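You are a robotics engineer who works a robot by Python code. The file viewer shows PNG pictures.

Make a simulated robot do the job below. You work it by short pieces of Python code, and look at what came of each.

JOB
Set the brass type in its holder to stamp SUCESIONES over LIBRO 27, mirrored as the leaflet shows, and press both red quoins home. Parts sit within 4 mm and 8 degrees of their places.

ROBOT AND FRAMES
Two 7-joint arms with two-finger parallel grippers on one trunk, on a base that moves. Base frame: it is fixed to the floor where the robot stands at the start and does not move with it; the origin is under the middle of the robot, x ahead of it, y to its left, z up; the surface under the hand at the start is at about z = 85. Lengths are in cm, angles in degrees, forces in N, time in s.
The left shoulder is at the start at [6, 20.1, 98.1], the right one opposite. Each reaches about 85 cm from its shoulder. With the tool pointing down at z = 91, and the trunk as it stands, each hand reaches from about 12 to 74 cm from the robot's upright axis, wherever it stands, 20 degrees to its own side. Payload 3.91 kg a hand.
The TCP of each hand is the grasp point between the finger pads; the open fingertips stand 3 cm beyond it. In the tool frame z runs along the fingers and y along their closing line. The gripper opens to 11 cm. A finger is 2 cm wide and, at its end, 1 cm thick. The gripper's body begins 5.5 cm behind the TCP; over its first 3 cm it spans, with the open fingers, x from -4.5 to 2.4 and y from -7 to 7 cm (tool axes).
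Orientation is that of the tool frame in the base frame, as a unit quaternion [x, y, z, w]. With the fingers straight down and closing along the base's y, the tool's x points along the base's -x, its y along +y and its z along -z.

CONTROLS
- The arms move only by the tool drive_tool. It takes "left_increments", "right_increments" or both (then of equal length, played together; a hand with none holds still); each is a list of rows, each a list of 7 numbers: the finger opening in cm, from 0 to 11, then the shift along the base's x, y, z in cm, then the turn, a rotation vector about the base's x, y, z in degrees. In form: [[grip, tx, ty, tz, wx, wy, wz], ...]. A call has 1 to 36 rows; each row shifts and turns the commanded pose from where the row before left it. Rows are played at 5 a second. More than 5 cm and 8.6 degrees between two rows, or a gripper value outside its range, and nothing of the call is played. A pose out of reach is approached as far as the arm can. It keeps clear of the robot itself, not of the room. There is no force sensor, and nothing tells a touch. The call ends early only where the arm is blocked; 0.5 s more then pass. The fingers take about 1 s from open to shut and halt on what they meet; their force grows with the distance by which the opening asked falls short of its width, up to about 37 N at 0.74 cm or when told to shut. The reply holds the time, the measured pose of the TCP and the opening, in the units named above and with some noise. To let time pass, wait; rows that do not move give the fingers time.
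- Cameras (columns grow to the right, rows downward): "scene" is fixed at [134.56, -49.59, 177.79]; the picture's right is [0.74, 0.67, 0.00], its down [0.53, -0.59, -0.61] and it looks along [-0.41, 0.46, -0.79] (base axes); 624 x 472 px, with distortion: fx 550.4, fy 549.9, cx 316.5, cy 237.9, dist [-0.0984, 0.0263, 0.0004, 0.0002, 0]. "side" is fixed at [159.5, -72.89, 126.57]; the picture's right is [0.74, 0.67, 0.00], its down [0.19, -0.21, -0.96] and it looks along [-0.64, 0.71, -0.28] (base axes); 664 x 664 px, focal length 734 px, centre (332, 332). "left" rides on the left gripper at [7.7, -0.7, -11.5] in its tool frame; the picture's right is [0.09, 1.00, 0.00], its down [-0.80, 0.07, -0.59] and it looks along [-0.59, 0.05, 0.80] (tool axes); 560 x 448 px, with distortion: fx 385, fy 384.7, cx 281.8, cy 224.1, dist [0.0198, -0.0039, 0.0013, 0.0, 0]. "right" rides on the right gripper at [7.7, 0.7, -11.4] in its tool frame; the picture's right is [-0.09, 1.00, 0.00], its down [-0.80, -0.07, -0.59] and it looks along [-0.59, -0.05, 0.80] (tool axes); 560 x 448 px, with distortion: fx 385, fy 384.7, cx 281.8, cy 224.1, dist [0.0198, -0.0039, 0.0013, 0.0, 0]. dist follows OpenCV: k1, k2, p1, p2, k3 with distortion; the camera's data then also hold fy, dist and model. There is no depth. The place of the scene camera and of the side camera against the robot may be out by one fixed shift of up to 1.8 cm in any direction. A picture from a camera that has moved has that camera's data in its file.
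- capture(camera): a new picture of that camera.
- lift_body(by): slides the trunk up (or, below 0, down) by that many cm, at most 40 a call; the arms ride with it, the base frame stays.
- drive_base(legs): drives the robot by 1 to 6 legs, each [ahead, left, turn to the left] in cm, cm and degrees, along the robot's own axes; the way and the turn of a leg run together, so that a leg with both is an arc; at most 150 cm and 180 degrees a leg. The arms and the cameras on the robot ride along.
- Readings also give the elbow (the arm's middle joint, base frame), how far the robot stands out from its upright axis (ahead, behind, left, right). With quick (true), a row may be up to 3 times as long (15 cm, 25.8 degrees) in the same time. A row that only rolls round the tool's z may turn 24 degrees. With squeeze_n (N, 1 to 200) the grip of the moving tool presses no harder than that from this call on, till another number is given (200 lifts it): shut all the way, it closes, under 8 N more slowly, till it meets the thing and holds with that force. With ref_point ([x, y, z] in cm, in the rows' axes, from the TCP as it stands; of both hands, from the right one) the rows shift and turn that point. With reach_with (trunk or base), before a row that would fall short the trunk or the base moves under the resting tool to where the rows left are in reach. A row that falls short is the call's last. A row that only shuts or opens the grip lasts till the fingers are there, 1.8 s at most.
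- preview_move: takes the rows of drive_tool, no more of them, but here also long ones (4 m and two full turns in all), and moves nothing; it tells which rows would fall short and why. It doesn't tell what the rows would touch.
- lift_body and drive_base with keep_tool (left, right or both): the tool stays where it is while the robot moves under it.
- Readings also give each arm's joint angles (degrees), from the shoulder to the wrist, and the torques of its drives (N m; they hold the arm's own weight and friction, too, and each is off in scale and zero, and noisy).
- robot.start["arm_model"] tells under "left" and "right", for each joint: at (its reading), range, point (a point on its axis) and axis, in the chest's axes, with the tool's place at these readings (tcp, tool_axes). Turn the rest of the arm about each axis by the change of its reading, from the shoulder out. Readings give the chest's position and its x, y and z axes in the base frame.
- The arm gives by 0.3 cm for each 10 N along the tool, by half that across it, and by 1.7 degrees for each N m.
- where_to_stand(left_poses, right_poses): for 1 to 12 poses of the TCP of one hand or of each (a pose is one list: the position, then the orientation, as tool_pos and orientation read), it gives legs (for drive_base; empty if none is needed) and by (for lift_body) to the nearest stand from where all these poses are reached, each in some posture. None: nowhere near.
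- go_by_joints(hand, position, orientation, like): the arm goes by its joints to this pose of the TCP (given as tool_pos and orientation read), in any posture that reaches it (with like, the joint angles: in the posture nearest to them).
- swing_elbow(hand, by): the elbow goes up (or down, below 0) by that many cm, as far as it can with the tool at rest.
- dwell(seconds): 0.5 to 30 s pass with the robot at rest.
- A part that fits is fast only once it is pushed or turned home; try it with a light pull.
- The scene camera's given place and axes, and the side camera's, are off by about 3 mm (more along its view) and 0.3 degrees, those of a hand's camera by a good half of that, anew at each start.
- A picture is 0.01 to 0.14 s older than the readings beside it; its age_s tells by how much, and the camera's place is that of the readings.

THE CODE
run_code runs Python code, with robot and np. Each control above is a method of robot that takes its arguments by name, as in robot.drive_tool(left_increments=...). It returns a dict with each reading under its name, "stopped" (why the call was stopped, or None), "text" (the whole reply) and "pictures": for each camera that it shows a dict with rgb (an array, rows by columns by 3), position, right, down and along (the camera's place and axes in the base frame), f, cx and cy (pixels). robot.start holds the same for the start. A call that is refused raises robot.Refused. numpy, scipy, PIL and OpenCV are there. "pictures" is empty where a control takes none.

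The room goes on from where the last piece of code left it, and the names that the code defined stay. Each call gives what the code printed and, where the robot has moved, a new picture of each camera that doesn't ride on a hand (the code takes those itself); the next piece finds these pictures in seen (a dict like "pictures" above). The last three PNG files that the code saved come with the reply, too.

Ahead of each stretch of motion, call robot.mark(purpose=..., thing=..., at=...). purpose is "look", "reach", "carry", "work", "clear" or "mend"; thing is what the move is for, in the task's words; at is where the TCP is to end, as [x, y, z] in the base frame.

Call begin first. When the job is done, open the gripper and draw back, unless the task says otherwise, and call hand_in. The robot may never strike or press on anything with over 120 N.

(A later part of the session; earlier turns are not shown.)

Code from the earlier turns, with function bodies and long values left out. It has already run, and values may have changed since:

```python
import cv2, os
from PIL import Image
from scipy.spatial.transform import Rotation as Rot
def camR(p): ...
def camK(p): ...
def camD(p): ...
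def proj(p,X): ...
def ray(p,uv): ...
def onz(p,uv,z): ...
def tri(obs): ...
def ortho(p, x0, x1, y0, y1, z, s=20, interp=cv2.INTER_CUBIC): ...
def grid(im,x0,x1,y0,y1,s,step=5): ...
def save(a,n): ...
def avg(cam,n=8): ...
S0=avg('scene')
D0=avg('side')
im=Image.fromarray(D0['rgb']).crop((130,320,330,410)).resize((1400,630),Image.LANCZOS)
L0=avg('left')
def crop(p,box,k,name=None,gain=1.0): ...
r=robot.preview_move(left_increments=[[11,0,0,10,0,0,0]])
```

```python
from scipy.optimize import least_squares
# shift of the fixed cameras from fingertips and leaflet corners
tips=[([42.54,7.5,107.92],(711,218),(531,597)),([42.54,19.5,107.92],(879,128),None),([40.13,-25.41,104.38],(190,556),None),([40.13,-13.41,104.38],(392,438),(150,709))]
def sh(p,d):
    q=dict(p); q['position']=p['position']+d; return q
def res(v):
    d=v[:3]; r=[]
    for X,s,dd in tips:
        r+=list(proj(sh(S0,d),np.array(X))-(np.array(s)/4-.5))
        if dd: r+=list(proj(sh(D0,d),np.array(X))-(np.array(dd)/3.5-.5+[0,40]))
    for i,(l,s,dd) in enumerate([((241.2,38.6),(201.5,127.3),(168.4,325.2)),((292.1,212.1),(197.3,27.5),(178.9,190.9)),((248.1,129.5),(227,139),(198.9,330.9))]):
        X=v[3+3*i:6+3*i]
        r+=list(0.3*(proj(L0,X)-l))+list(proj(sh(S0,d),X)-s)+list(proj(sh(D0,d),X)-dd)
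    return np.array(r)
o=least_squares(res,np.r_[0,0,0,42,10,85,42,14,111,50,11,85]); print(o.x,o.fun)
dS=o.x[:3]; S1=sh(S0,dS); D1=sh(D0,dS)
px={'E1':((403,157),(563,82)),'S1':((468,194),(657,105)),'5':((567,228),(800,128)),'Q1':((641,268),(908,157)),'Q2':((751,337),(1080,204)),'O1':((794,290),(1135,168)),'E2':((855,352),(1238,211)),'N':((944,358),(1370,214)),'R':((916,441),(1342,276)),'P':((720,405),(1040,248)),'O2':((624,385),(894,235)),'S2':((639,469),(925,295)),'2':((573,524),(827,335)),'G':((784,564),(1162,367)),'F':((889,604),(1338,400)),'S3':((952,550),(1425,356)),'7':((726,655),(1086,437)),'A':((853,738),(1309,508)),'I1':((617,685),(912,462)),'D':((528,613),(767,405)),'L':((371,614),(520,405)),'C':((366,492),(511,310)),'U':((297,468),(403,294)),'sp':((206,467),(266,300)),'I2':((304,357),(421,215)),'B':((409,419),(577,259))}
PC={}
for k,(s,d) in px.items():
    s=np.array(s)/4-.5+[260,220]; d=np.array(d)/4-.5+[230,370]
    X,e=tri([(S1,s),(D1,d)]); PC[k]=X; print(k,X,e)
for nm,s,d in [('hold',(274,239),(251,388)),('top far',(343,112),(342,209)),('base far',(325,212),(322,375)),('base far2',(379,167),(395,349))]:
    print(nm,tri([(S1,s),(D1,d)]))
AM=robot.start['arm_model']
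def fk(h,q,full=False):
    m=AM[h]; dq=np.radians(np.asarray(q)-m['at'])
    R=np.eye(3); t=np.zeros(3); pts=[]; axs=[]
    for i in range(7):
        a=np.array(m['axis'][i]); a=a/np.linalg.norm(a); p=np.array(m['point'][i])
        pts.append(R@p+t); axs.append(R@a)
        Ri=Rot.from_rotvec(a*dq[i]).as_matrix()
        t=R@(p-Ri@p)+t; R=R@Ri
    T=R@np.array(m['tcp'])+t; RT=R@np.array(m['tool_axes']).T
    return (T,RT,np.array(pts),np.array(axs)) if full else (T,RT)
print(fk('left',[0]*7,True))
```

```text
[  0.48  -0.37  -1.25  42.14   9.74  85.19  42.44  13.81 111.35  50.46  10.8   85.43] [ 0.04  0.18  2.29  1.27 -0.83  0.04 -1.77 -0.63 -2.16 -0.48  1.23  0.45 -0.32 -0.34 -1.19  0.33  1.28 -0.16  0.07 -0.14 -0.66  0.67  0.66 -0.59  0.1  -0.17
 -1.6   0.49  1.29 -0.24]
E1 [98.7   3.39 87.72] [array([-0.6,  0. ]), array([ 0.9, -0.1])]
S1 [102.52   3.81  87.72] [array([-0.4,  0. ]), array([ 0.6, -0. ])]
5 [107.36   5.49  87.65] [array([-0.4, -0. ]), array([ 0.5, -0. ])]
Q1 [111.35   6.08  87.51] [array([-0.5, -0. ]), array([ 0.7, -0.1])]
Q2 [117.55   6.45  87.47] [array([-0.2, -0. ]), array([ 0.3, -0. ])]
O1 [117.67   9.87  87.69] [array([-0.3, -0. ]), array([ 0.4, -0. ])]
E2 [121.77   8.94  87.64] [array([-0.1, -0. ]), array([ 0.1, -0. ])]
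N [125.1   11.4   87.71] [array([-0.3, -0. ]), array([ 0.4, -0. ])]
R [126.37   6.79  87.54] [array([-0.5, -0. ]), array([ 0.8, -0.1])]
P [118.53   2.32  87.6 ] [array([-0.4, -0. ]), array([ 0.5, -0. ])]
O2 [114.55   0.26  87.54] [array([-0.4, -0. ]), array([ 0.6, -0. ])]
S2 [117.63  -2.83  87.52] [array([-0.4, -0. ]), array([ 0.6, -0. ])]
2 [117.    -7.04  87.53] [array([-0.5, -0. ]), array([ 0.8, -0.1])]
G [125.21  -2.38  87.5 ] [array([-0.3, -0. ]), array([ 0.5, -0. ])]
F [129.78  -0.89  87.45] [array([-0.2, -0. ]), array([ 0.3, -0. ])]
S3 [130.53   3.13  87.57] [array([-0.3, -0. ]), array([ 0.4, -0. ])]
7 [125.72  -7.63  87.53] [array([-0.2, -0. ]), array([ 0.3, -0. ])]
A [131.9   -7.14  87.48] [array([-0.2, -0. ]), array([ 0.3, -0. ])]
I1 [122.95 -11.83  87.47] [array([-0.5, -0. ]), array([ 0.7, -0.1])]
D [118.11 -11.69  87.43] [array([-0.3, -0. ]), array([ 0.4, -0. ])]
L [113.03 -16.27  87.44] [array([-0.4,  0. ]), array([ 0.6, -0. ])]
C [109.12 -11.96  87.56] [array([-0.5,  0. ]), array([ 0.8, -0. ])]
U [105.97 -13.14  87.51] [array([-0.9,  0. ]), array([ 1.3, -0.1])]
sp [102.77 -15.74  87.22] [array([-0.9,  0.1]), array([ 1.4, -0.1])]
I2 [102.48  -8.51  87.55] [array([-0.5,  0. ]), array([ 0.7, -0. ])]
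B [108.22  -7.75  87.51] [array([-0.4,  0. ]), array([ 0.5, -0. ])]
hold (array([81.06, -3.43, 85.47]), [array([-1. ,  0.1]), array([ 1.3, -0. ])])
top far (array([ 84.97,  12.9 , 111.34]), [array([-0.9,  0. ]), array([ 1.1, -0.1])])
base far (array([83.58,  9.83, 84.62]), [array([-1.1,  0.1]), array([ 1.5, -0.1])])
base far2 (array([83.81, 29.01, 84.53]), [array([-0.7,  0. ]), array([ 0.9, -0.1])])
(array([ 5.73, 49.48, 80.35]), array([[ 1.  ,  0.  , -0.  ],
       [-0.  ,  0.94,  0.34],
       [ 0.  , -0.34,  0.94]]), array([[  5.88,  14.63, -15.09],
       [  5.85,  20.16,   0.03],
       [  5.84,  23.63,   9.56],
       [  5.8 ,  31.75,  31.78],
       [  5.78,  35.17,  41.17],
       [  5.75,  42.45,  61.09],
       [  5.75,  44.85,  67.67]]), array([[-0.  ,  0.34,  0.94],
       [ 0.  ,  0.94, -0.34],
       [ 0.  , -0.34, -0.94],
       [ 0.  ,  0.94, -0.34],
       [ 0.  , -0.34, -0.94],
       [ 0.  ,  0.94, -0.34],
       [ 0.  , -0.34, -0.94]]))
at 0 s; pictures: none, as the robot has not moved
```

```python
SH=np.array([5.85,20.16,0.03]); a_=np.array([0,0.343,0.9393]); a_/=np.linalg.norm(a_); b_=np.cross(a_,[1,0,0]); MM=np.c_[[1,0,0],b_,a_]
L1,L2,L3=33.83,31.2,20.5
def Rz(d): return Rot.from_euler('z',d,degrees=True).as_matrix()
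def Ry(d): return Rot.from_euler('y',d,degrees=True).as_matrix()
def Rx(d): return Rot.from_euler('x',d,degrees=True).as_matrix()
RDOWN=np.diag([-1.,1,-1])
def toolR(yaw): return Rz(yaw)@RDOWN
rng_=np.array(AM['left']['range'])
def ik(T,RT,stand,psi):
    # stand=(x,y,heading,chest z); psi: 0 elbow up, + elbow to the left of the line
    Rb=Rz(stand[2]); c=np.array([stand[0],stand[1],stand[3]])
    S=c+Rb@SH; W=T-L3*RT[:,2]; d=W-S; D=np.linalg.norm(d)
    if D>L1+L2-0.3: return None
    u=d/D; up=np.array([0,0,1.])-u*u[2]; up/=np.linalg.norm(up); lf=np.cross(up,u)
    x=(L1**2-L2**2+D*D)/(2*D); h=np.sqrt(L1**2-x*x)
    E=S+x*u+h*(np.cos(np.radians(psi))*up+np.sin(np.radians(psi))*lf)
    M=Rb@MM; z3=M.T@(E-S)/L1; z5=M.T@(W-E)/L2
    y3=np.cross(z3,z5); y3/=np.linalg.norm(y3); q4=np.degrees(np.arccos(z3@z5))
    R3=np.c_[np.cross(y3,z3),y3,z3]
    e=Rot.from_matrix(R3).as_euler('ZYZ',degrees=True)
    R4=R3@Ry(q4); e2=Rot.from_matrix(R4.T@M.T@RT).as_euler('ZYZ',degrees=True)
    q=np.array([e[0],e[1],-e[2],q4,-e2[0],e2[1],-e2[2]])
    return q,S,E,W
print(ik(np.array([42.54,13.5,110.92]),RDOWN,(0.19,0,0,98.09),8))
# leaflet as points
A0=np.array([42.3,13.8,111.3]);A1=np.array([84.7,13.0,111.3]);B0=np.array([42.2,29.8,85]);B1=np.array([84.2,29.0,85])
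uu,vv=np.meshgrid(np.linspace(0,1,43),np.linspace(0,1,16)); uu=uu.ravel()[:,None]; vv=vv.ravel()[:,None]
LEAF=(A0*(1-uu)+A1*uu)*(1-vv)+(B0*(1-uu)+B1*uu)*vv
for xs,yy in((50.5,10.8),(76,10.3)):
    LEAF=np.r_[LEAF,np.linspace([xs,yy,85],[xs,yy+6,106],15)]
def segd(a,b,Pn=None):
    Pn=LEAF if Pn is None else Pn
    d=b-a; t=np.clip((Pn-a)@d/(d@d),0,1); return np.linalg.norm(Pn-a-t[:,None]*d,axis=1).min()
hold=[np.array([62.5,2.0,89.5]),np.array([75,3.8,89.5]),np.array([61.5,-3,89.5])]
tray=[np.r_[PC[k][:2],89.3] for k in ['E1','N','S3','7','I1','L','sp']]
for stand in [(100,64,-150,113),(105,64,-160,113),(100,64,-135,113),(90,64,-120,113),(80,64,-90,113),(105,62,-180,113)]:
    print('stand',stand)
    for T in hold+tray:
        out=[]
        for psi in (-20,0,20,40):
            s=ik(T,toolR(8),stand,psi)
            if s is None: out.append('far'); continue
            q,S,E,W=s
            out.append(f'[{psi}: q1 {q[0]:.0f} q3 {q[2]:.0f} q4 {q[3]:.0f} q7 {q[6]:.0f} cl {min(segd(W,E),segd(E,S)):.1f}]')
        print(T,' '.join(out))
```

```text
43 q7 82 cl 22.9] [0: q1 63 q3 -9 q4 43 q7 90 cl 26.2] [20: q1 72 q3 15 q4 43 q7 99 cl 28.8] [40: q1 80 q3 38 q4 43 q7 106 cl 30.6]
[102.77 -15.74  89.3 ] [-20: q1 43 q3 -36 q4 48 q7 91 cl 18.9] [0: q1 52 q3 -13 q4 48 q7 100 cl 22.5] [20: q1 61 q3 11 q4 48 q7 109 cl 25.3] [40: q1 70 q3 34 q4 48 q7 117 cl 27.3]
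stand (105, 64, -160, 113)
[62.5  2.  89.5] [-20: q1 9 q3 -42 q4 45 q7 136 cl 4.6] [0: q1 15 q3 -20 q4 45 q7 145 cl 5.5] [20: q1 23 q3 2 q4 45 q7 153 cl 6.0] [40: q1 31 q3 24 q4 45 q7 161 cl 6.0]
[75.   3.8 89.5] [-20: q1 4 q3 -47 q4 79 q7 119 cl 5.5] [0: q1 17 q3 -23 q4 79 q7 137 cl 6.5] [20: q1 33 q3 4 q4 79 q7 154 cl 7.2] [40: q1 49 q3 31 q4 79 q7 167 cl 7.5]
[61.5 -3.  89.5] [-20: q1 20 q3 -39 q4 16 q7 139 cl 2.7] [0: q1 23 q3 -19 q4 16 q7 142 cl 3.0] [20: q1 25 q3 2 q4 16 q7 145 cl 3.0] [40: q1 28 q3 22 q4 16 q7 148 cl 2.6]
[98.7   3.39 89.3 ] [-20: q1 21 q3 -52 q4 103 q7 81 cl 14.4] [0: q1 43 q3 -21 q4 103 q7 109 cl 16.4] [20: q1 73 q3 19 q4 103 q7 137 cl 17.0] [40: q1 95 q3 50 q4 103 q7 154 cl 17.0]
[125.1  11.4  89.3] [-20: q1 72 q3 -36 q4 111 q7 34 cl 32.4] [0: q1 108 q3 9 q4 111 q7 67 cl 34.5] [20: q1 139 q3 49 q4 111 q7 101 cl 34.5] [40: q1 151 q3 71 q4 111 q7 118 cl 34.5]
[130.53   3.13  89.3 ] [-20: q1 83 q3 -28 q4 88 q7 46 cl 32.3] [0: q1 106 q3 7 q4 88 q7 67 cl 34.5] [20: q1 128 q3 39 q4 88 q7 88 cl 34.5] [40: q1 140 q3 63 q4 88 q7 102 cl 34.5]
[125.72  -7.63  89.3 ] [-20: q1 76 q3 -28 q4 67 q7 63 cl 29.4] [0: q1 91 q3 0 q4 67 q7 77 cl 32.9] [20: q1 106 q3 29 q4 67 q7 91 cl 34.4] [40: q1 117 q3 53 q4 67 q7 102 cl 34.5]
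[122.95 -11.83  89.3 ] [-20: q1 74 q3 -27 q4 56 q7 70 cl 27.9] [0: q1 86 q3 -2 q4 56 q7 81 cl 31.3] [20: q1 98 q3 25 q4 56 q7 92 cl 33.6] [40: q1 107 q3 48 q4 56 q7 102 cl 34.3]
[113.03 -16.27  89.3 ] [-20: q1 64 q3 -30 q4 46 q7 83 cl 23.6] [0: q1 73 q3 -6 q4 46 q7 92 cl 27.1] [20: q1 83 q3 18 q4 46 q7 101 cl 29.8] [40: q1 91 q3 42 q4 46 q7 108 cl 31.7]
[102.77 -15.74  89.3 ] [-20: q1 52 q3 -34 q4 50 q7 92 cl 19.6] [0: q1 61 q3 -10 q4 50 q7 102 cl 23.2] [20: q1 72 q3 15 q4 50 q7 111 cl 26.0] [40: q1 81 q3 38 q4 50 q7 119 cl 28.0]
stand (100, 64, -135, 113)
[62.5  2.  89.5] [-20: q1 -5 q3 -40 q4 13 q7 143 cl 1.1] [0: q1 -4 q3 -20 q4 13 q7 146 cl 1.4] [20: q1 -1 q3 -0 q4 13 q7 148 cl 1.4] [40: q1 1 q3 20 q4 13 q7 150 cl 1.1]
[75.   3.8 89.5] [-20: q1 -15 q3 -44 q4 66 q7 124 cl 4.7] [0: q1 -6 q3 -23 q4 66 q7 138 cl 5.7] [20: q1 6 q3 0 q4 66 q7 152 cl 6.2] [40: q1 17 q3 23 q4 66 q7 162 cl 6.4]
[61.5 -3.  89.5] far far far far
[98.7   3.39 89.3 ] [-20: q1 -4 q3 -51 q4 95 q7 89 cl 14.7] [0: q1 11 q3 -26 q4 95 q7 113 cl 16.4] [20: q1 33 q3 4 q4 95 q7 137 cl 17.0] [40: q1 53 q3 34 q4 95 q7 153 cl 17.0]
[125.1  11.4  89.3] [-20: q1 29 q3 -52 q4 110 q7 42 cl 35.1] [0: q1 55 q3 -17 q4 110 q7 74 cl 38.6] [20: q1 90 q3 28 q4 110 q7 107 cl 38.6] [40: q1 111 q3 58 q4 110 q7 124 cl 38.6]
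[130.53   3.13  89.3 ] [-20: q1 43 q3 -42 q4 87 q7 52 cl 35.1] [0: q1 62 q3 -12 q4 87 q7 72 cl 38.5] [20: q1 85 q3 22 q4 87 q7 93 cl 38.6] [40: q1 102 q3 50 q4 87 q7 107 cl 38.6]
[125.72  -7.63  89.3 ] [-20: q1 42 q3 -38 q4 63 q7 69 cl 31.7] [0: q1 54 q3 -13 q4 63 q7 82 cl 35.8] [20: q1 67 q3 14 q4 63 q7 95 cl 38.2] [40: q1 79 q3 39 q4 63 q7 105 cl 38.6]
[122.95 -11.83  89.3 ] [-20: q1 42 q3 -37 q4 50 q7 76 cl 30.1] [0: q1 51 q3 -13 q4 50 q7 85 cl 33.7] [20: q1 61 q3 11 q4 50 q7 95 cl 36.5] [40: q1 70 q3 35 q4 50 q7 103 cl 37.8]
[113.03 -16.27  89.3 ] [-20: q1 36 q3 -37 q4 35 q7 89 cl 25.3] [0: q1 42 q3 -15 q4 35 q7 95 cl 28.4] [20: q1 49 q3 7 q4 35 q7 102 cl 31.0] [40: q1 55 q3 29 q4 35 q7 107 cl 32.9]
[102.77 -15.74  89.3 ] [-20: q1 26 q3 -39 q4 36 q7 98 cl 20.1] [0: q1 32 q3 -17 q4 36 q7 105 cl 22.9] [20: q1 39 q3 5 q4 36 q7 112 cl 25.3] [40: q1 45 q3 26 q4 36 q7 117 cl 27.0]
stand (90, 64, -120, 113)
[62.5  2.  89.5] [-20: q1 -19 q3 -40 q4 29 q7 135 cl 2.8] [0: q1 -15 q3 -20 q4 29 q7 140 cl 3.2] [20: q1 -10 q3 0 q4 29 q7 145 cl 3.4] [40: q1 -6 q3 20 q4 29 q7 150 cl 3.0]
[75.   3.8 89.5] [-20: q1 -24 q3 -43 q4 68 q7 117 cl 4.7] [0: q1 -14 q3 -22 q4 68 q7 131 cl 5.5] [20: q1 -2 q3 -0 q4 68 q7 146 cl 5.9] [40: q1 10 q3 22 q4 68 q7 157 cl 5.9]
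[61.5 -3.  89.5] far far far far
[98.7   3.39 89.3 ] [-20: q1 -8 q3 -50 q4 90 q7 83 cl 14.0] [0: q1 5 q3 -26 q4 90 q7 105 cl 16.0] [20: q1 24 q3 2 q4 90 q7 127 cl 16.9] [40: q1 43 q3 30 q4 90 q7 142 cl 17.0]
[125.1  11.4  89.3] [-20: q1 24 q3 -50 q4 98 q7 44 cl 33.5] [0: q1 44 q3 -19 q4 98 q7 69 cl 37.4] [20: q1 71 q3 18 q4 98 q7 95 cl 37.4] [40: q1 92 q3 48 q4 98 q7 110 cl 37.4]
[130.53   3.13  89.3 ] [-20: q1 36 q3 -41 q4 72 q7 53 cl 33.1] [0: q1 50 q3 -15 q4 72 q7 68 cl 36.9] [20: q1 67 q3 14 q4 72 q7 84 cl 37.4] [40: q1 81 q3 40 q4 72 q7 96 cl 37.4]
[125.72  -7.63  89.3 ] [-20: q1 37 q3 -38 q4 44 q7 69 cl 29.4] [0: q1 44 q3 -15 q4 44 q7 77 cl 32.7] [20: q1 53 q3 8 q4 44 q7 86 cl 35.1] [40: q1 60 q3 31 q4 44 q7 93 cl 36.2]
[122.95 -11.83  89.3 ] [-20: q1 39 q3 -36 q4 25 q7 77 cl 28.0] [0: q1 43 q3 -15 q4 25 q7 81 cl 30.0] [20: q1 47 q3 7 q4 25 q7 86 cl 31.8] [40: q1 51 q3 28 q4 25 q7 90 cl 33.0]
[113.03 -16.27  89.3 ] far far far far
[102.77 -15.74  89.3 ] [-20: q1 24 q3 -38 q4 12 q7 97 cl 18.0] [0: q1 26 q3 -18 q4 12 q7 100 cl 19.1] [20: q1 28 q3 2 q4 12 q7 102 cl 20.0] [40: q1 30 q3 23 q4 12 q7 103 cl 20.8]
stand (80, 64, -90, 113)
[62.5  2.  89.5] far far far far
[75.   3.8 89.5] [-20: q1 -36 q3 -38 q4 46 q7 114 cl 2.9] [0: q1 -29 q3 -18 q4 46 q7 123 cl 3.4] [20: q1 -22 q3 2 q4 46 q7 132 cl 3.4] [40: q1 -15 q3 21 q4 46 q7 139 cl 3.0]
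[61.5 -3.  89.5] far far far far
[98.7   3.39 89.3 ] [-20: q1 -21 q3 -43 q4 65 q7 86 cl 13.1] [0: q1 -12 q3 -22 q4 65 q7 100 cl 14.9] [20: q1 -0 q3 -0 q4 65 q7 113 cl 16.1] [40: q1 11 q3 22 q4 65 q7 124 cl 16.8]
[125.1  11.4  89.3] [-20: q1 4 q3 -46 q4 71 q7 55 cl 32.8] [0: q1 15 q3 -22 q4 71 q7 70 cl 36.9] [20: q1 29 q3 3 q4 71 q7 85 cl 39.4] [40: q1 43 q3 28 q4 71 q7 97 cl 40.4]
[130.53   3.13  89.3 ] [-20: q1 19 q3 -40 q4 29 q7 64 cl 33.5] [0: q1 24 q3 -19 q4 29 q7 69 cl 36.1] [20: q1 29 q3 3 q4 29 q7 74 cl 38.0] [40: q1 34 q3 24 q4 29 q7 79 cl 39.1]
[125.72  -7.63  89.3 ] far far far far
[122.95 -11.83  89.3 ] far far far far
[113.03 -16.27  89.3 ] far far far far
[102.77 -15.74  89.3 ] far far far far
stand (105, 62, -180, 113)
[62.5  2.  89.5] [-20: q1 25 q3 -43 q4 67 q7 127 cl 6.2] [0: q1 37 q3 -18 q4 67 q7 141 cl 7.4] [20: q1 51 q3 8 q4 67 q7 155 cl 8.2] [40: q1 64 q3 34 q4 67 q7 166 cl 8.5]
[75.   3.8 89.5] [-20: q1 25 q3 -48 q4 92 q7 108 cl 6.2] [0: q1 43 q3 -19 q4 92 q7 130 cl 7.1] [20: q1 68 q3 16 q4 92 q7 153 cl 7.7] [40: q1 87 q3 46 q4 92 q7 168 cl 8.0]
[61.5 -3.  89.5] [-20: q1 33 q3 -39 q4 51 q7 128 cl 7.4] [0: q1 42 q3 -16 q4 51 q7 138 cl 8.7] [20: q1 52 q3 8 q4 51 q7 148 cl 9.3] [40: q1 62 q3 32 q4 51 q7 156 cl 9.1]
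[98.7   3.39 89.3 ] [-20: q1 57 q3 -42 q4 107 q7 68 cl 13.9] [0: q1 89 q3 -1 q4 107 q7 99 cl 16.0] [20: q1 121 q3 41 q4 107 q7 129 cl 17.0] [40: q1 136 q3 66 q4 107 q7 146 cl 17.0]
[125.1  11.4  89.3] [-20: q1 121 q3 -13 q4 104 q7 29 cl 28.4] [0: q1 150 q3 24 q4 104 q7 58 cl 29.5] [20: q1 169 q3 53 q4 104 q7 86 cl 29.5] [40: q1 178 q3 72 q4 104 q7 103 cl 29.5]
[130.53   3.13  89.3 ] [-20: q1 123 q3 -11 q4 80 q7 41 cl 27.9] [0: q1 142 q3 19 q4 80 q7 59 cl 29.5] [20: q1 156 q3 45 q4 80 q7 77 cl 29.5] [40: q1 165 q3 66 q4 80 q7 90 cl 29.5]
[125.72  -7.63  89.3 ] [-20: q1 112 q3 -14 q4 60 q7 58 cl 25.1] [0: q1 125 q3 13 q4 60 q7 70 cl 28.0] [20: q1 137 q3 38 q4 60 q7 82 cl 29.3] [40: q1 145 q3 60 q4 60 q7 92 cl 29.5]
[122.95 -11.83  89.3 ] [-20: q1 109 q3 -15 q4 51 q7 64 cl 23.6] [0: q1 119 q3 10 q4 51 q7 74 cl 26.5] [20: q1 129 q3 34 q4 51 q7 84 cl 28.4] [40: q1 136 q3 56 q4 51 q7 92 cl 29.1]
[113.03 -16.27  89.3 ] [-20: q1 97 q3 -19 q4 46 q7 76 cl 19.9] [0: q1 106 q3 6 q4 46 q7 85 cl 22.9] [20: q1 115 q3 30 q4 46 q7 93 cl 25.3] [40: q1 122 q3 52 q4 46 q7 101 cl 26.9]
[102.77 -15.74  89.3 ] [-20: q1 83 q3 -24 q4 55 q7 84 cl 17.0] [0: q1 95 q3 2 q4 55 q7 94 cl 20.5] [20: q1 106 q3 27 q4 55 q7 105 cl 23.1] [40: q1 115 q3 51 q4 55 q7 114 cl 25.0]
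at 0 s; pictures: none, as the robot has not moved
```

```python
def show(r):
    print('stopped:',r['stopped'],'| t',r.get('t'))
    for k in ['left_tool_pos','left_orientation','left_finger_gap','left_joint angles','left_elbow','robot x, y, heading','stands out','chest position']:
        if k in r: print(' ',k,r[k])
def leg(p0,p1):
    th=np.radians(p1[2]-p0[2]); d=Rz(-p0[2])[:2,:2]@(np.array(p1[:2])-np.array(p0[:2]))
    if abs(th)>1e-6:
        V=np.array([[np.sin(th),-(1-np.cos(th))],[1-np.cos(th),np.sin(th)]])/th; d=np.linalg.solve(V,d)
    return [float(d[0]),float(d[1]),float(p1[2]-p0[2])]
robot.mark(purpose='reach',thing='brass type (way round the table, past the leaflet)',at=[65.5,32.5,126])
r=robot.lift_body(by=15); show(r)
if r['stopped'] is None:
    r=robot.drive_base(legs=[leg((0,0,0),(-3,36,0)),leg((-3,36,0),(52,75,-90))]); show(r); print(r['text'])
L1p=avg('left',4); R1p=avg('right',4)
crop(L1p,(0,0,560,300),2.5,'a.png',1.3); crop(R1p,(0,0,560,300),2.5,'b.png',1.3)
```

```text
stopped: None | t 2.4
  left_tool_pos [42.47, 13.35, 125.97]
  left_orientation [0.0, 1.0, 0.0, 0.0]
  left_finger_gap 10.99
  left_joint angles [-21.7, 16.3, 5.9, 79.7, -19.4, 93.5, 27.9]
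  left_elbow [14.74, 27.97, 144.59]
  robot x, y, heading [0.28, -0.39, 0.1]
  stands out [47.6, 28.7, 35.5, 38.1]
  chest position [0.24, 0.13, 112.94]
stopped: None | t 8.5
  left_tool_pos [65.32, 31.48, 126.06]
  left_orientation [0.72, 0.694, 0.0, -0.001]
  left_finger_gap 10.99
  left_joint angles [-21.7, 16.2, 5.9, 79.7, -19.4, 93.6, 27.9]
  left_elbow [80.85, 58.66, 144.38]
  robot x, y, heading [53.44, 74.77, -91.9]
  stands out [47.6, 28.7, 35.6, 37.9]
  chest position [53.43, 74.19, 112.91]
t: 8.5
left_tool_pos: [65.32, 31.48, 126.06]
left_orientation: [0.72, 0.694, 0.0, -0.001]
left_finger_gap: 10.99
left_joint angles: [-21.7, 16.2, 5.9, 79.7, -19.4, 93.6, 27.9]
left_joint torques: [-2.83, -7.76, 2.3, -5.88, -0.09, -0.01, -0.01]
left_elbow: [80.85, 58.66, 144.38]
right_tool_pos: [32.61, 35.1, 122.32]
right_orientation: [0.72, 0.694, 0.0, -0.001]
right_finger_gap: 11.01
right_joint angles: [-9.6, 8.6, 9.7, 91.7, -20.3, 86.9, 21.7]
right_joint torques: [-2.9, -10.04, 2.51, -6.36, 0.01, -0.02, 0.02]
right_elbow: [22.16, 64.85, 144.74]
trunk travel left (down, up): [-57.4, 1.6]
robot x, y, heading: [53.44, 74.77, -91.9]
stands out: [47.6, 28.7, 35.6, 37.9]
chest position: [53.43, 74.19, 112.91]
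chest axes: [[-0.0361, -0.9993, -0.0016], [0.9993, -0.0361, -0.0007], [0.0007, -0.0016, 1.0]]
cut short: leg 2
at 9 s; pictures: scene, side, a.png, b.png
```

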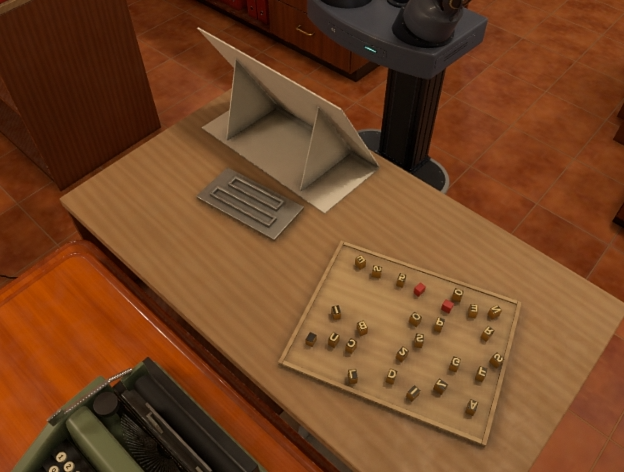

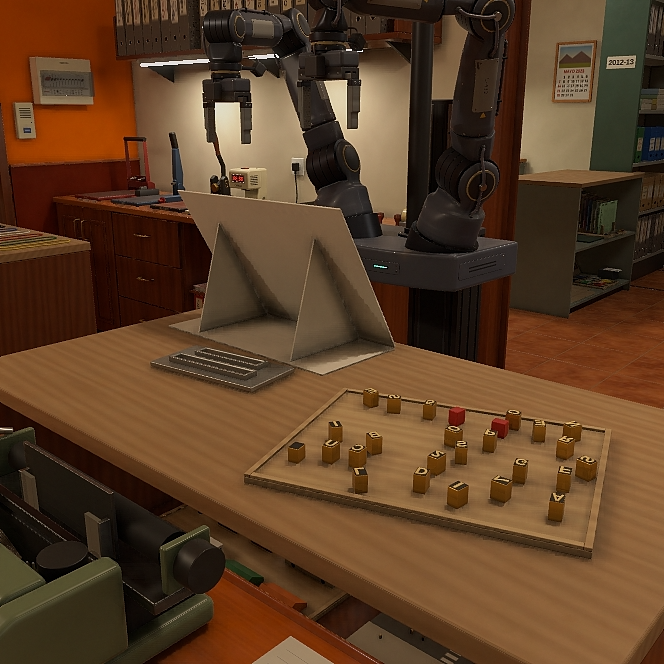

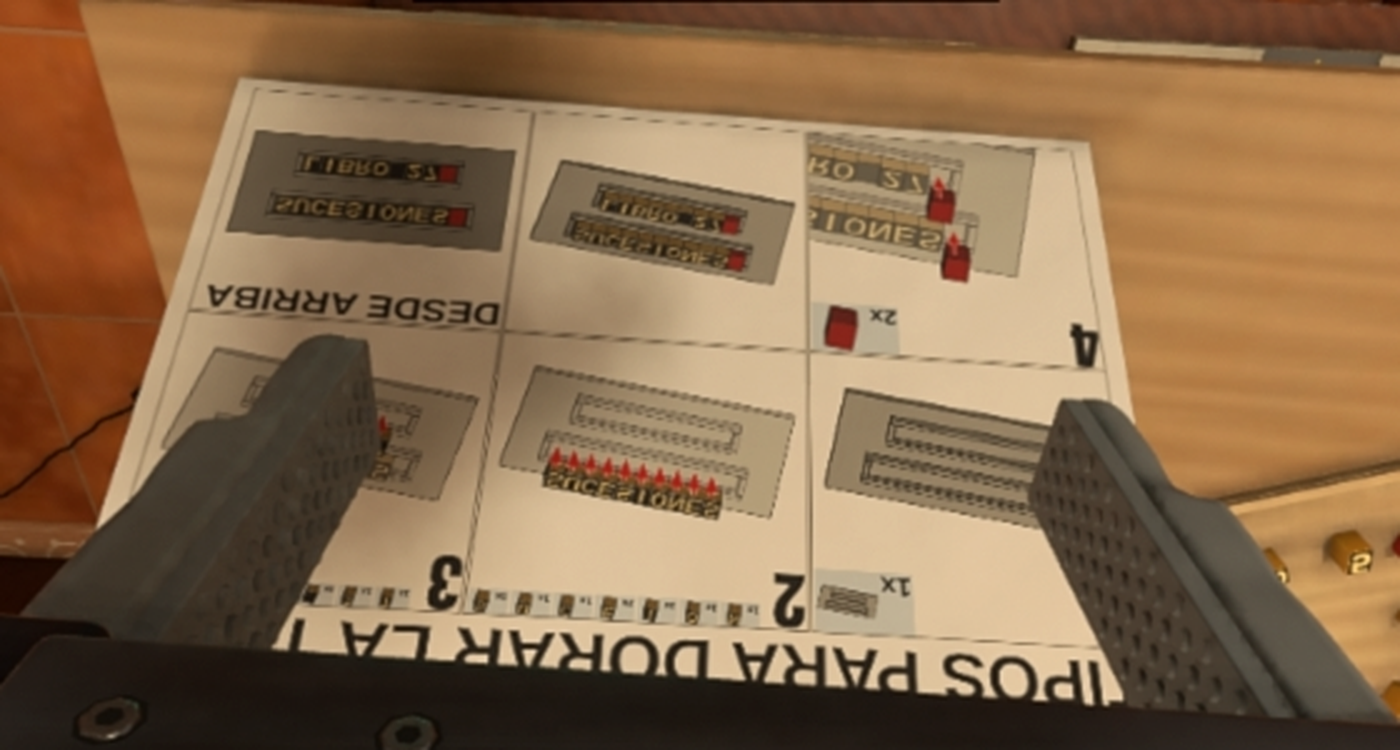

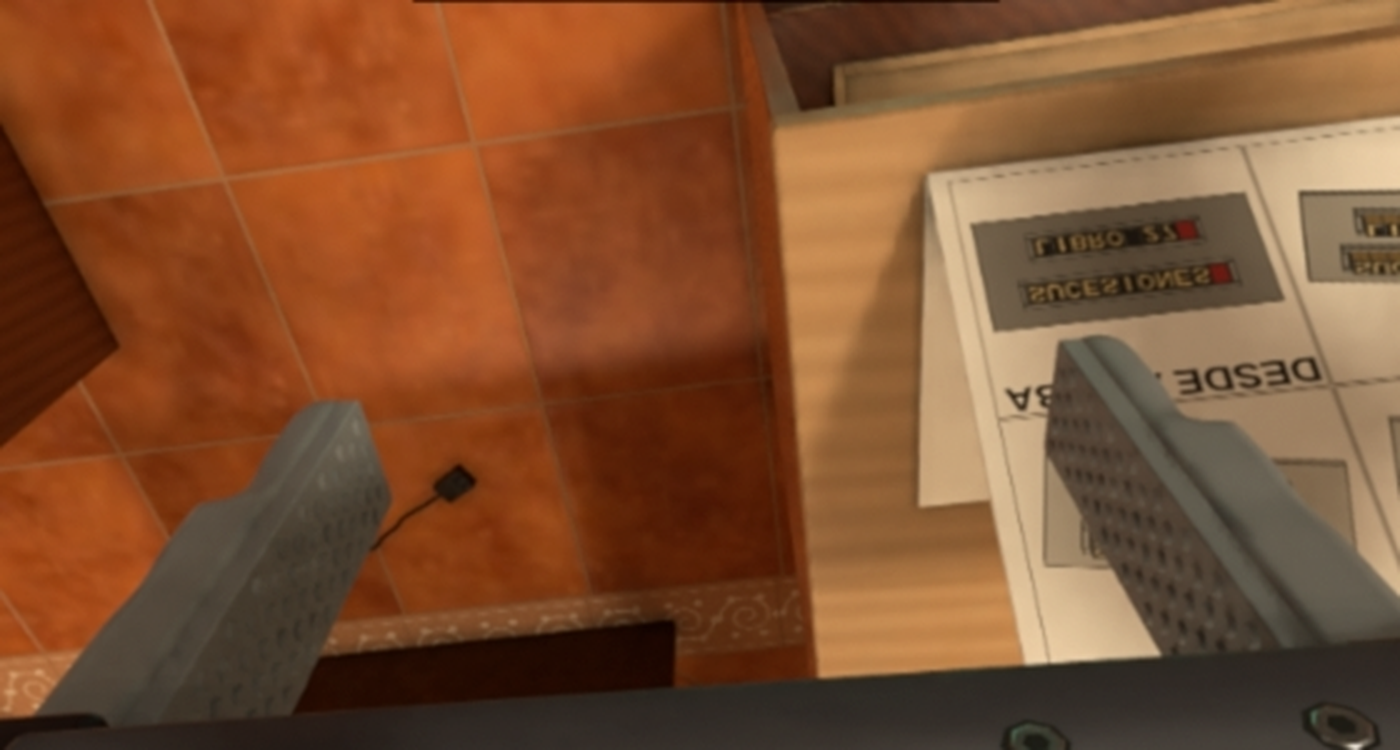

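```python
L1p=avg('left',12)
src=np.float32([[1090,141],[240,77],[100,525],[1134,420]])/2.5
# use 3D plane of the leaflet
def planeview(p,O,U,V,w,h,s):
    a,b=np.meshgrid((np.arange(int(w*s))+.5)/s,(np.arange(int(h*s))+.5)/s)
    W=O+a[...,None]*U+b[...,None]*V
    uv=proj(p,W).astype(np.float32); return cv2.remap(p['rgb'],uv[...,0],uv[...,1],cv2.INTER_LANCZOS4)
U=(A0-A1)/np.linalg.norm(A0-A1); V=(B0-A0)/np.linalg.norm(B0-A0)
a=planeview(L1p,A1-U*2,U,V,46,33,32); save(np.clip(a*1.35,0,255).astype(np.uint8),'a.png')
a=planeview(L1p,A1+V*16,U,V,43,16,42); save(np.clip(a*1.35,0,255).astype(np.uint8),'b.png')
Sx=sh(avg('scene',4),dS)
crop(Sx,(300,0,520,220),4.5,'c.png',1.8)
for z in (10,20,25,30,35): print(z,onz(Sx,[(450,186),(445,170),(432,159),(375,129),(360,131)],z)[:,:2]-[53.4,74.4])
print(onz(L1p,[(240/2.5,77/2.5),(1090/2.5,141/2.5)],85), onz(L1p,[(420/2.5,12/2.5),(1390/2.5,66/2.5)],84.8), onz(R1p,(775/2.5,125/2.5),84.8))
```

```text
10 [[ 18.04  29.9 ]
 [ 11.23  36.41]
 [  3.25  38.25]
 [-27.31  37.05]
 [-31.52  31.37]]
20 [[ 21.86  20.64]
 [ 15.46  26.76]
 [  7.96  28.49]
 [-20.77  27.36]
 [-24.73  22.02]]
25 [[ 23.77  16.01]
 [ 17.58  21.93]
 [ 10.31  23.61]
 [-17.5   22.51]
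 [-21.33  17.35]]
30 [[ 25.67  11.38]
 [ 19.69  17.11]
 [ 12.66  18.73]
 [-14.23  17.67]
 [-17.93  12.67]]
35 [[ 27.58   6.75]
 [ 21.8   12.28]
 [ 15.02  13.84]
 [-10.96  12.82]
 [-14.54   8.  ]]
[[42.48 29.14 85.  ]
 [85.05 28.43 85.  ]] [[51.59 32.42 84.8 ]
 [98.67 32.46 84.8 ]] [[35.68 31.88 84.8 ]]
at 9 s; pictures: a.png, b.png, c.png
```

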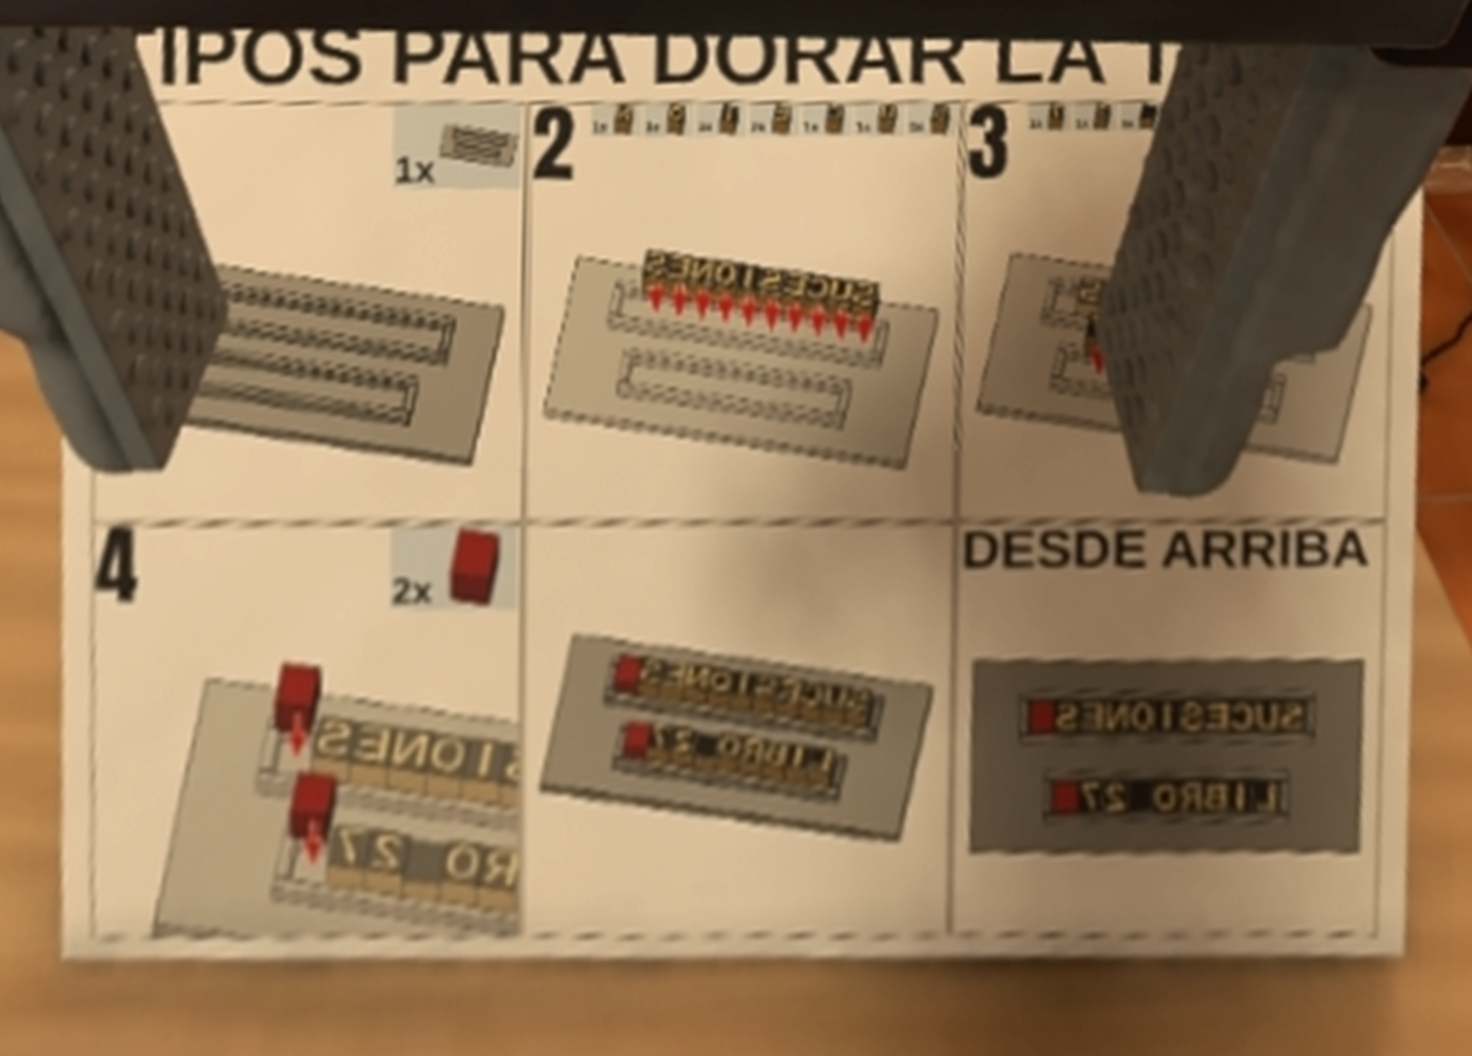

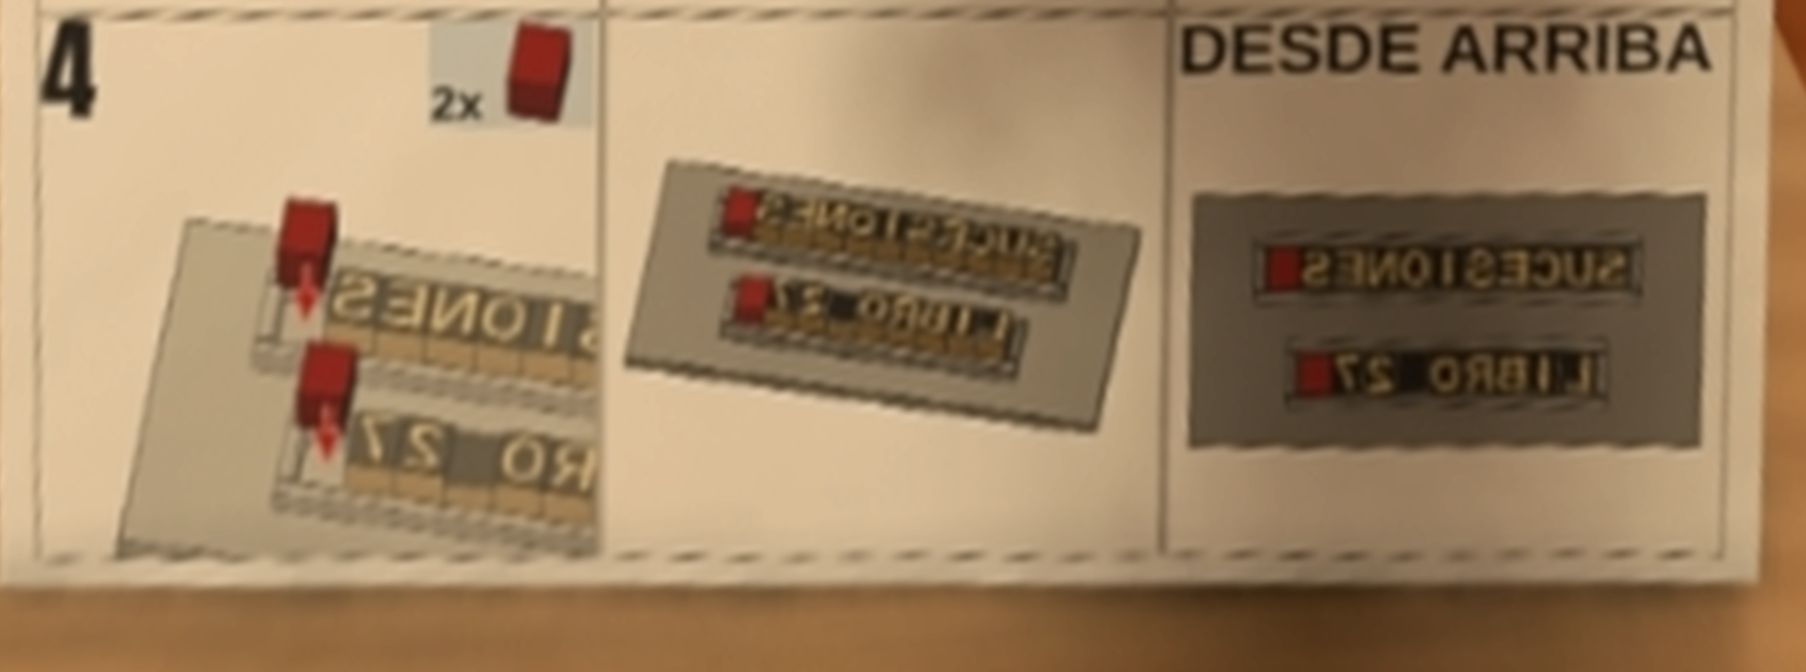

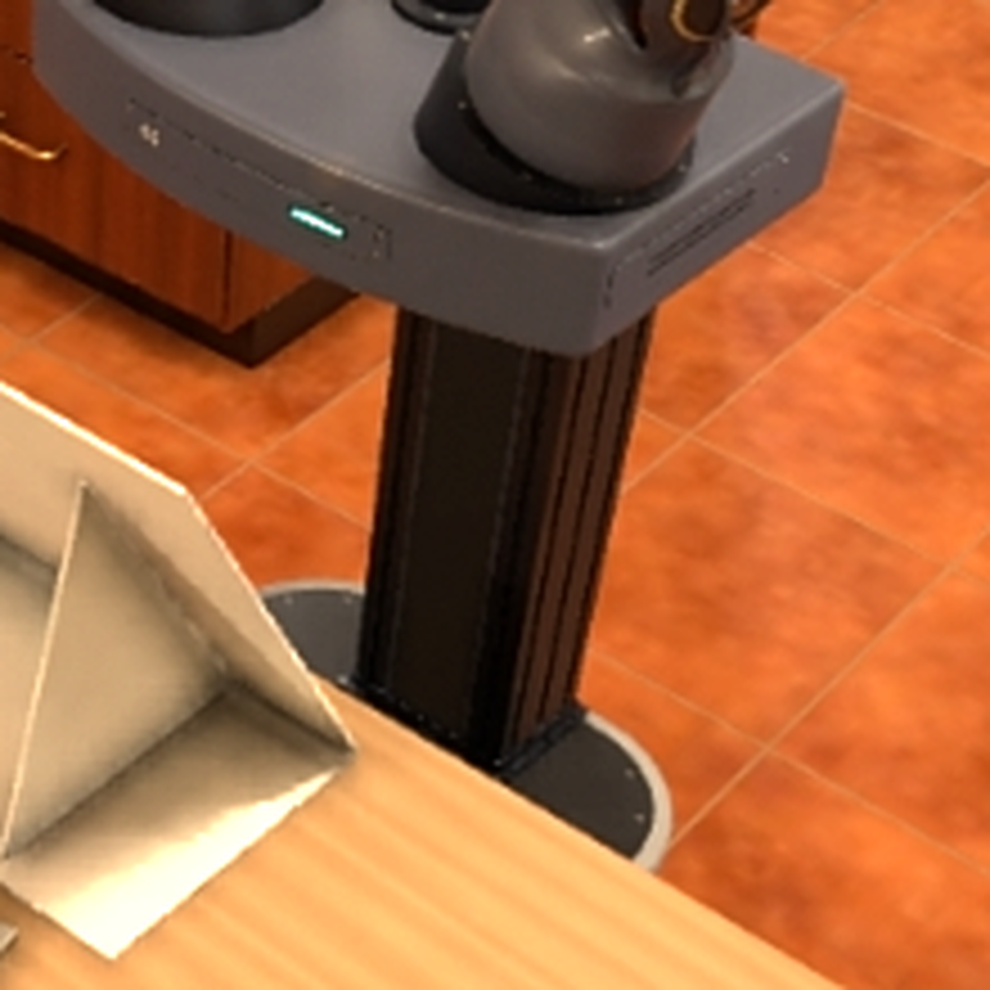

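```python
A0=np.array([42.5,13.5,111.3]);A1=np.array([85,12.8,111.3]);B0=np.array([42.5,29.2,85]);B1=np.array([85,28.5,85])
LEAF=(A0*(1-uu)+A1*uu)*(1-vv)+(B0*(1-uu)+B1*uu)*vv
for xs,yy in((50.5,10.8),(76,10.3)): LEAF=np.r_[LEAF,np.linspace([xs,yy,85],[xs,yy+6,106],15)]
save(grid(ortho(S1,55,85,-10,12,86.1,36),55,85,-10,12,36,2),'a.png')
save(grid(ortho(S1,95,135,-20,15,87.55,32),95,135,-20,15,32,5),'b.png')
hold=[np.array([64,0.8,89.5]),np.array([75,2.4,89.5]),np.array([63,-4,89.5])]
for hd in (-160,-165,-170,-175):
  for x in (96,100,104):
    stand=(x,62.5 if hd>-168 else 61,hd,113)
    o=[]
    for psi in (-15,0,20):
        cl=[];q4=[]
        for T in hold:
            s=ik(T,toolR(188),stand,psi)
            if s is None: cl.append(-1); continue
            cl.append(round(min(segd(s[3],s[2]),segd(s[2],s[1])),1))
        qs=np.array([ik(T,toolR(188),stand,psi)[0] for T in tray])
        o.append(f'psi {psi}: cl {np.array(cl)} q1max {qs[:,0].max():.0f} q7min {qs[:,6].min():.0f}')
    print(stand,' | '.join(o))
```

```text
(96, 62.5, -160, 113) psi -15: cl [7.4 7.3 8.7] q1max 104 q7min -146 | psi 0: cl [8.3 8.  9.7] q1max 125 q7min -125 | psi 20: cl [ 9.1  8.6 10.4] q1max 149 q7min -106
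(100, 62.5, -160, 113) psi -15: cl [6.8 7.  7.6] q1max 98 q7min -145 | psi 0: cl [7.7 7.8 8.5] q1max 120 q7min -120 | psi 20: cl [8.5 8.5 9. ] q1max 146 q7min -100
(104, 62.5, -160, 113) psi -15: cl [6.1 6.7 5.8] q1max 91 q7min -143 | psi 0: cl [6.9 7.5 6.4] q1max 113 q7min -115 | psi 20: cl [7.6 8.3 6.7] q1max 143 q7min -93
(96, 62.5, -165, 113) psi -15: cl [7.6 7.4 9.1] q1max 113 q7min -147 | psi 0: cl [ 8.5  8.1 10.1] q1max 134 q7min -126 | psi 20: cl [ 9.3  8.6 10.8] q1max 155 q7min -108
(100, 62.5, -165, 113) psi -15: cl [7.1 7.2 8.2] q1max 108 q7min -145 | psi 0: cl [8.  7.9 9.1] q1max 130 q7min -122 | psi 20: cl [8.8 8.5 9.8] q1max 153 q7min -102
(104, 62.5, -165, 113) psi -15: cl [6.5 6.9 6.8] q1max 101 q7min -144 | psi 0: cl [7.3 7.7 7.5] q1max 124 q7min -118 | psi 20: cl [8.1 8.4 8. ] q1max 151 q7min -96
(96, 61, -170, 113) psi -15: cl [ 8.   7.8 10. ] q1max 125 q7min -149 | psi 0: cl [ 9.   8.4 11. ] q1max 144 q7min -130 | psi 20: cl [ 9.8  8.9 11.9] q1max 163 q7min -111
(100, 61, -170, 113) psi -15: cl [7.6 7.5 9.2] q1max 118 q7min -149 | psi 0: cl [ 8.6  8.2 10.3] q1max 141 q7min -126 | psi 20: cl [ 9.4  8.8 11.1] q1max 162 q7min -105
(104, 61, -170, 113) psi -15: cl [7.1 7.2 8.2] q1max 112 q7min -147 | psi 0: cl [8.1 8.  9.1] q1max 137 q7min -121 | psi 20: cl [8.9 8.7 9.9] q1max 160 q7min -99
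(96, 61, -175, 113) psi -15: cl [ 8.2  7.8 10.2] q1max 133 q7min -149 | psi 0: cl [ 9.   8.4 11.2] q1max 151 q7min -131 | psi 20: cl [ 9.8  8.9 12. ] q1max 168 q7min -114
(100, 61, -175, 113) psi -15: cl [7.8 7.6 9.5] q1max 128 q7min -149 | psi 0: cl [ 8.7  8.3 10.5] q1max 149 q7min -127 | psi 20: cl [ 9.5  8.8 11.3] q1max 168 q7min -108
(104, 61, -175, 113) psi -15: cl [7.3 7.3 8.6] q1max 122 q7min -147 | psi 0: cl [8.2 8.1 9.6] q1max 145 q7min -123 | psi 20: cl [ 9.1  8.7 10.3] q1max 166 q7min -102
at 9 s; pictures: a.png, b.png
```

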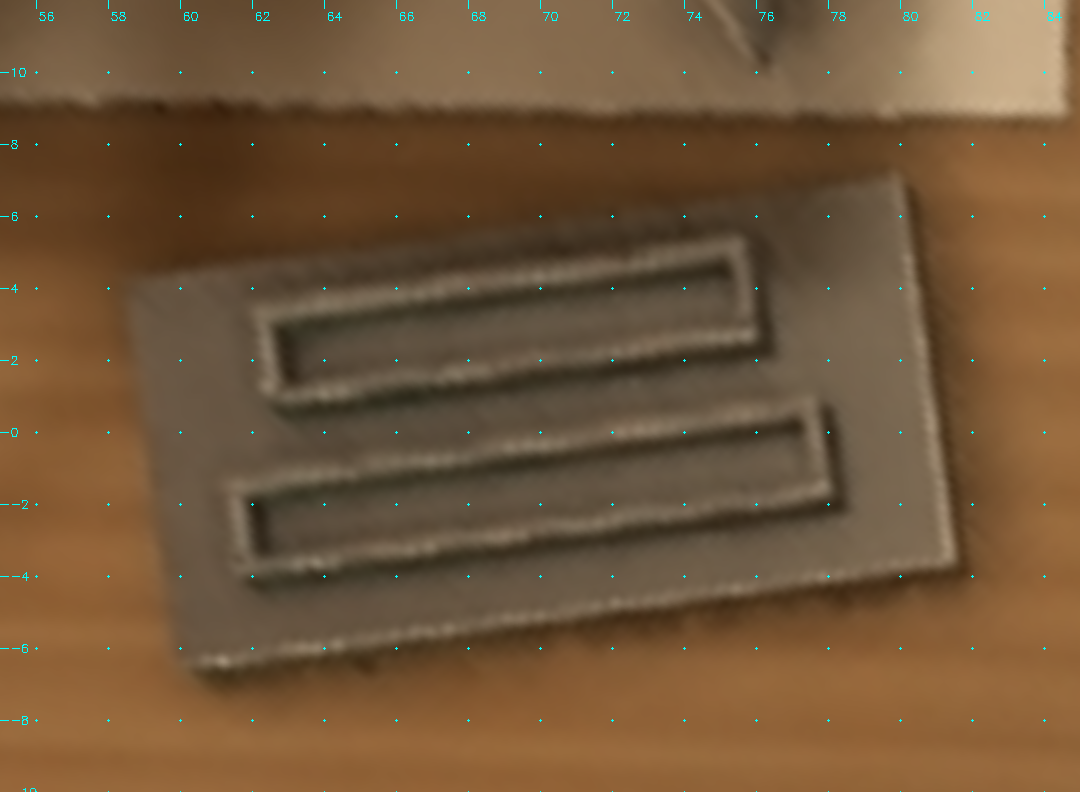

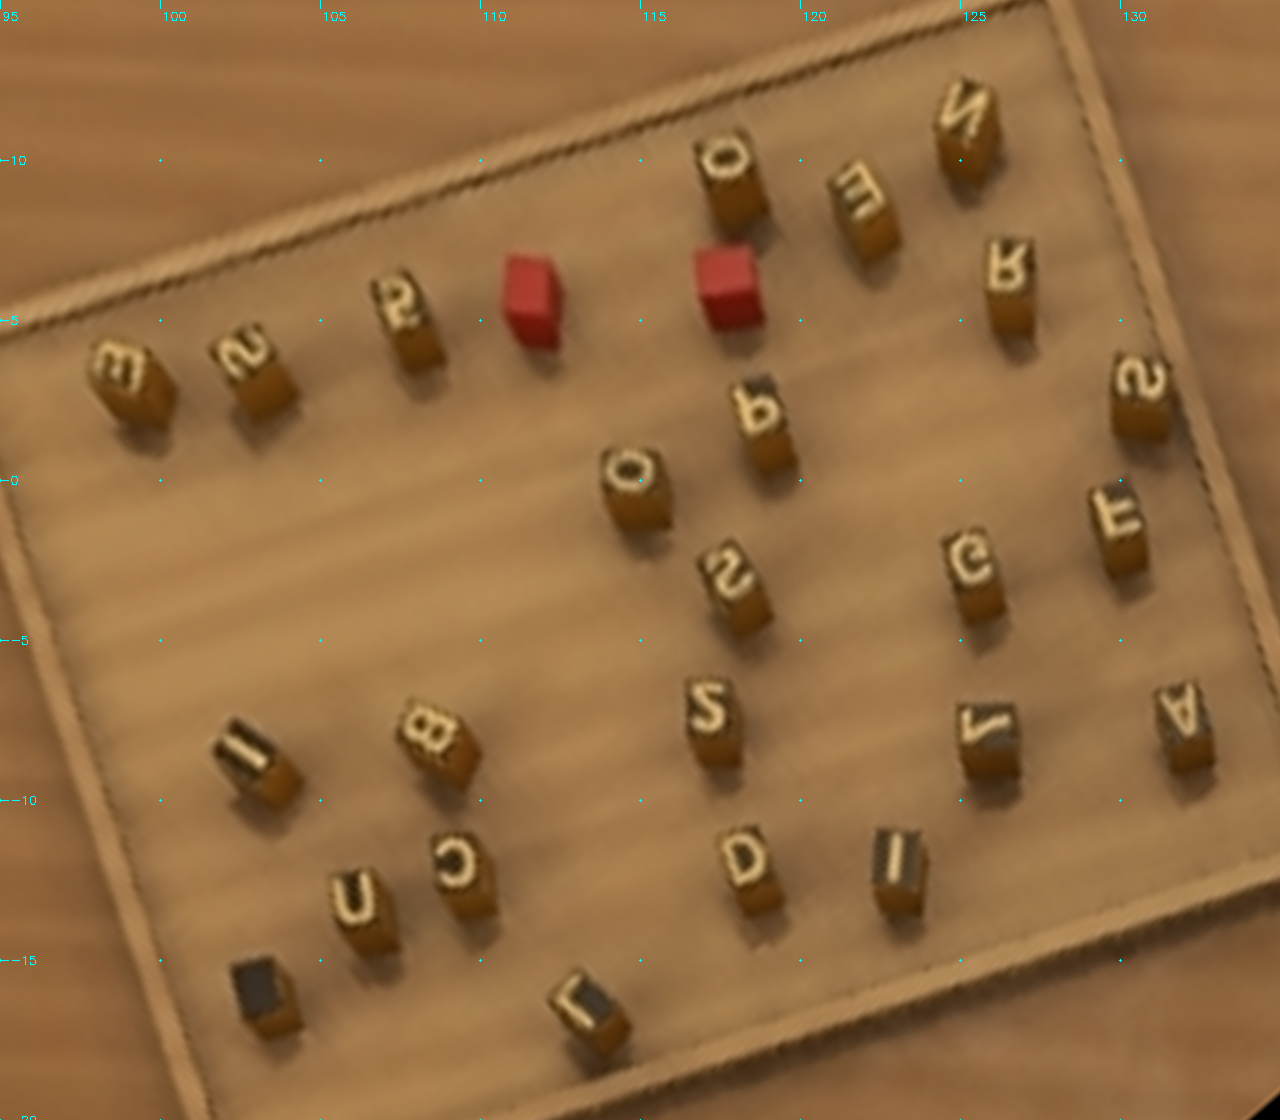

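```python
robot.mark(purpose='reach',thing='brass type (stand beside the table)',at=[61.6,35.5,126])
r=robot.drive_base(legs=[leg((53.3,74.7,-92.0),(96.3,63.2,-158))]); show(r); print(r['text'][-200:])
L2p=avg('left',4); save(L2p['rgb'],'a.png')
```

```text
stopped: None | t 12.2
  left_tool_pos [62.58, 33.85, 125.96]
  left_orientation [0.983, 0.182, 0.001, -0.001]
  left_finger_gap 10.99
  left_joint angles [-21.7, 16.2, 5.9, 79.7, -19.4, 93.6, 27.9]
  left_elbow [93.7, 29.94, 144.6]
  robot x, y, heading [97.08, 61.27, -159.1]
  stands out [47.5, 28.7, 35.5, 38.0]
  chest position [97.16, 61.48, 112.97]
08, 61.27, -159.1]
stands out: [47.5, 28.7, 35.5, 38.0]
chest position: [97.16, 61.48, 112.97]
chest axes: [[-0.934, -0.3572, -0.0014], [0.3572, -0.934, 0.0], [-0.0013, -0.0005, 1.0]]
cut short: leg 1
at 12 s; pictures: scene, side, a.png
```

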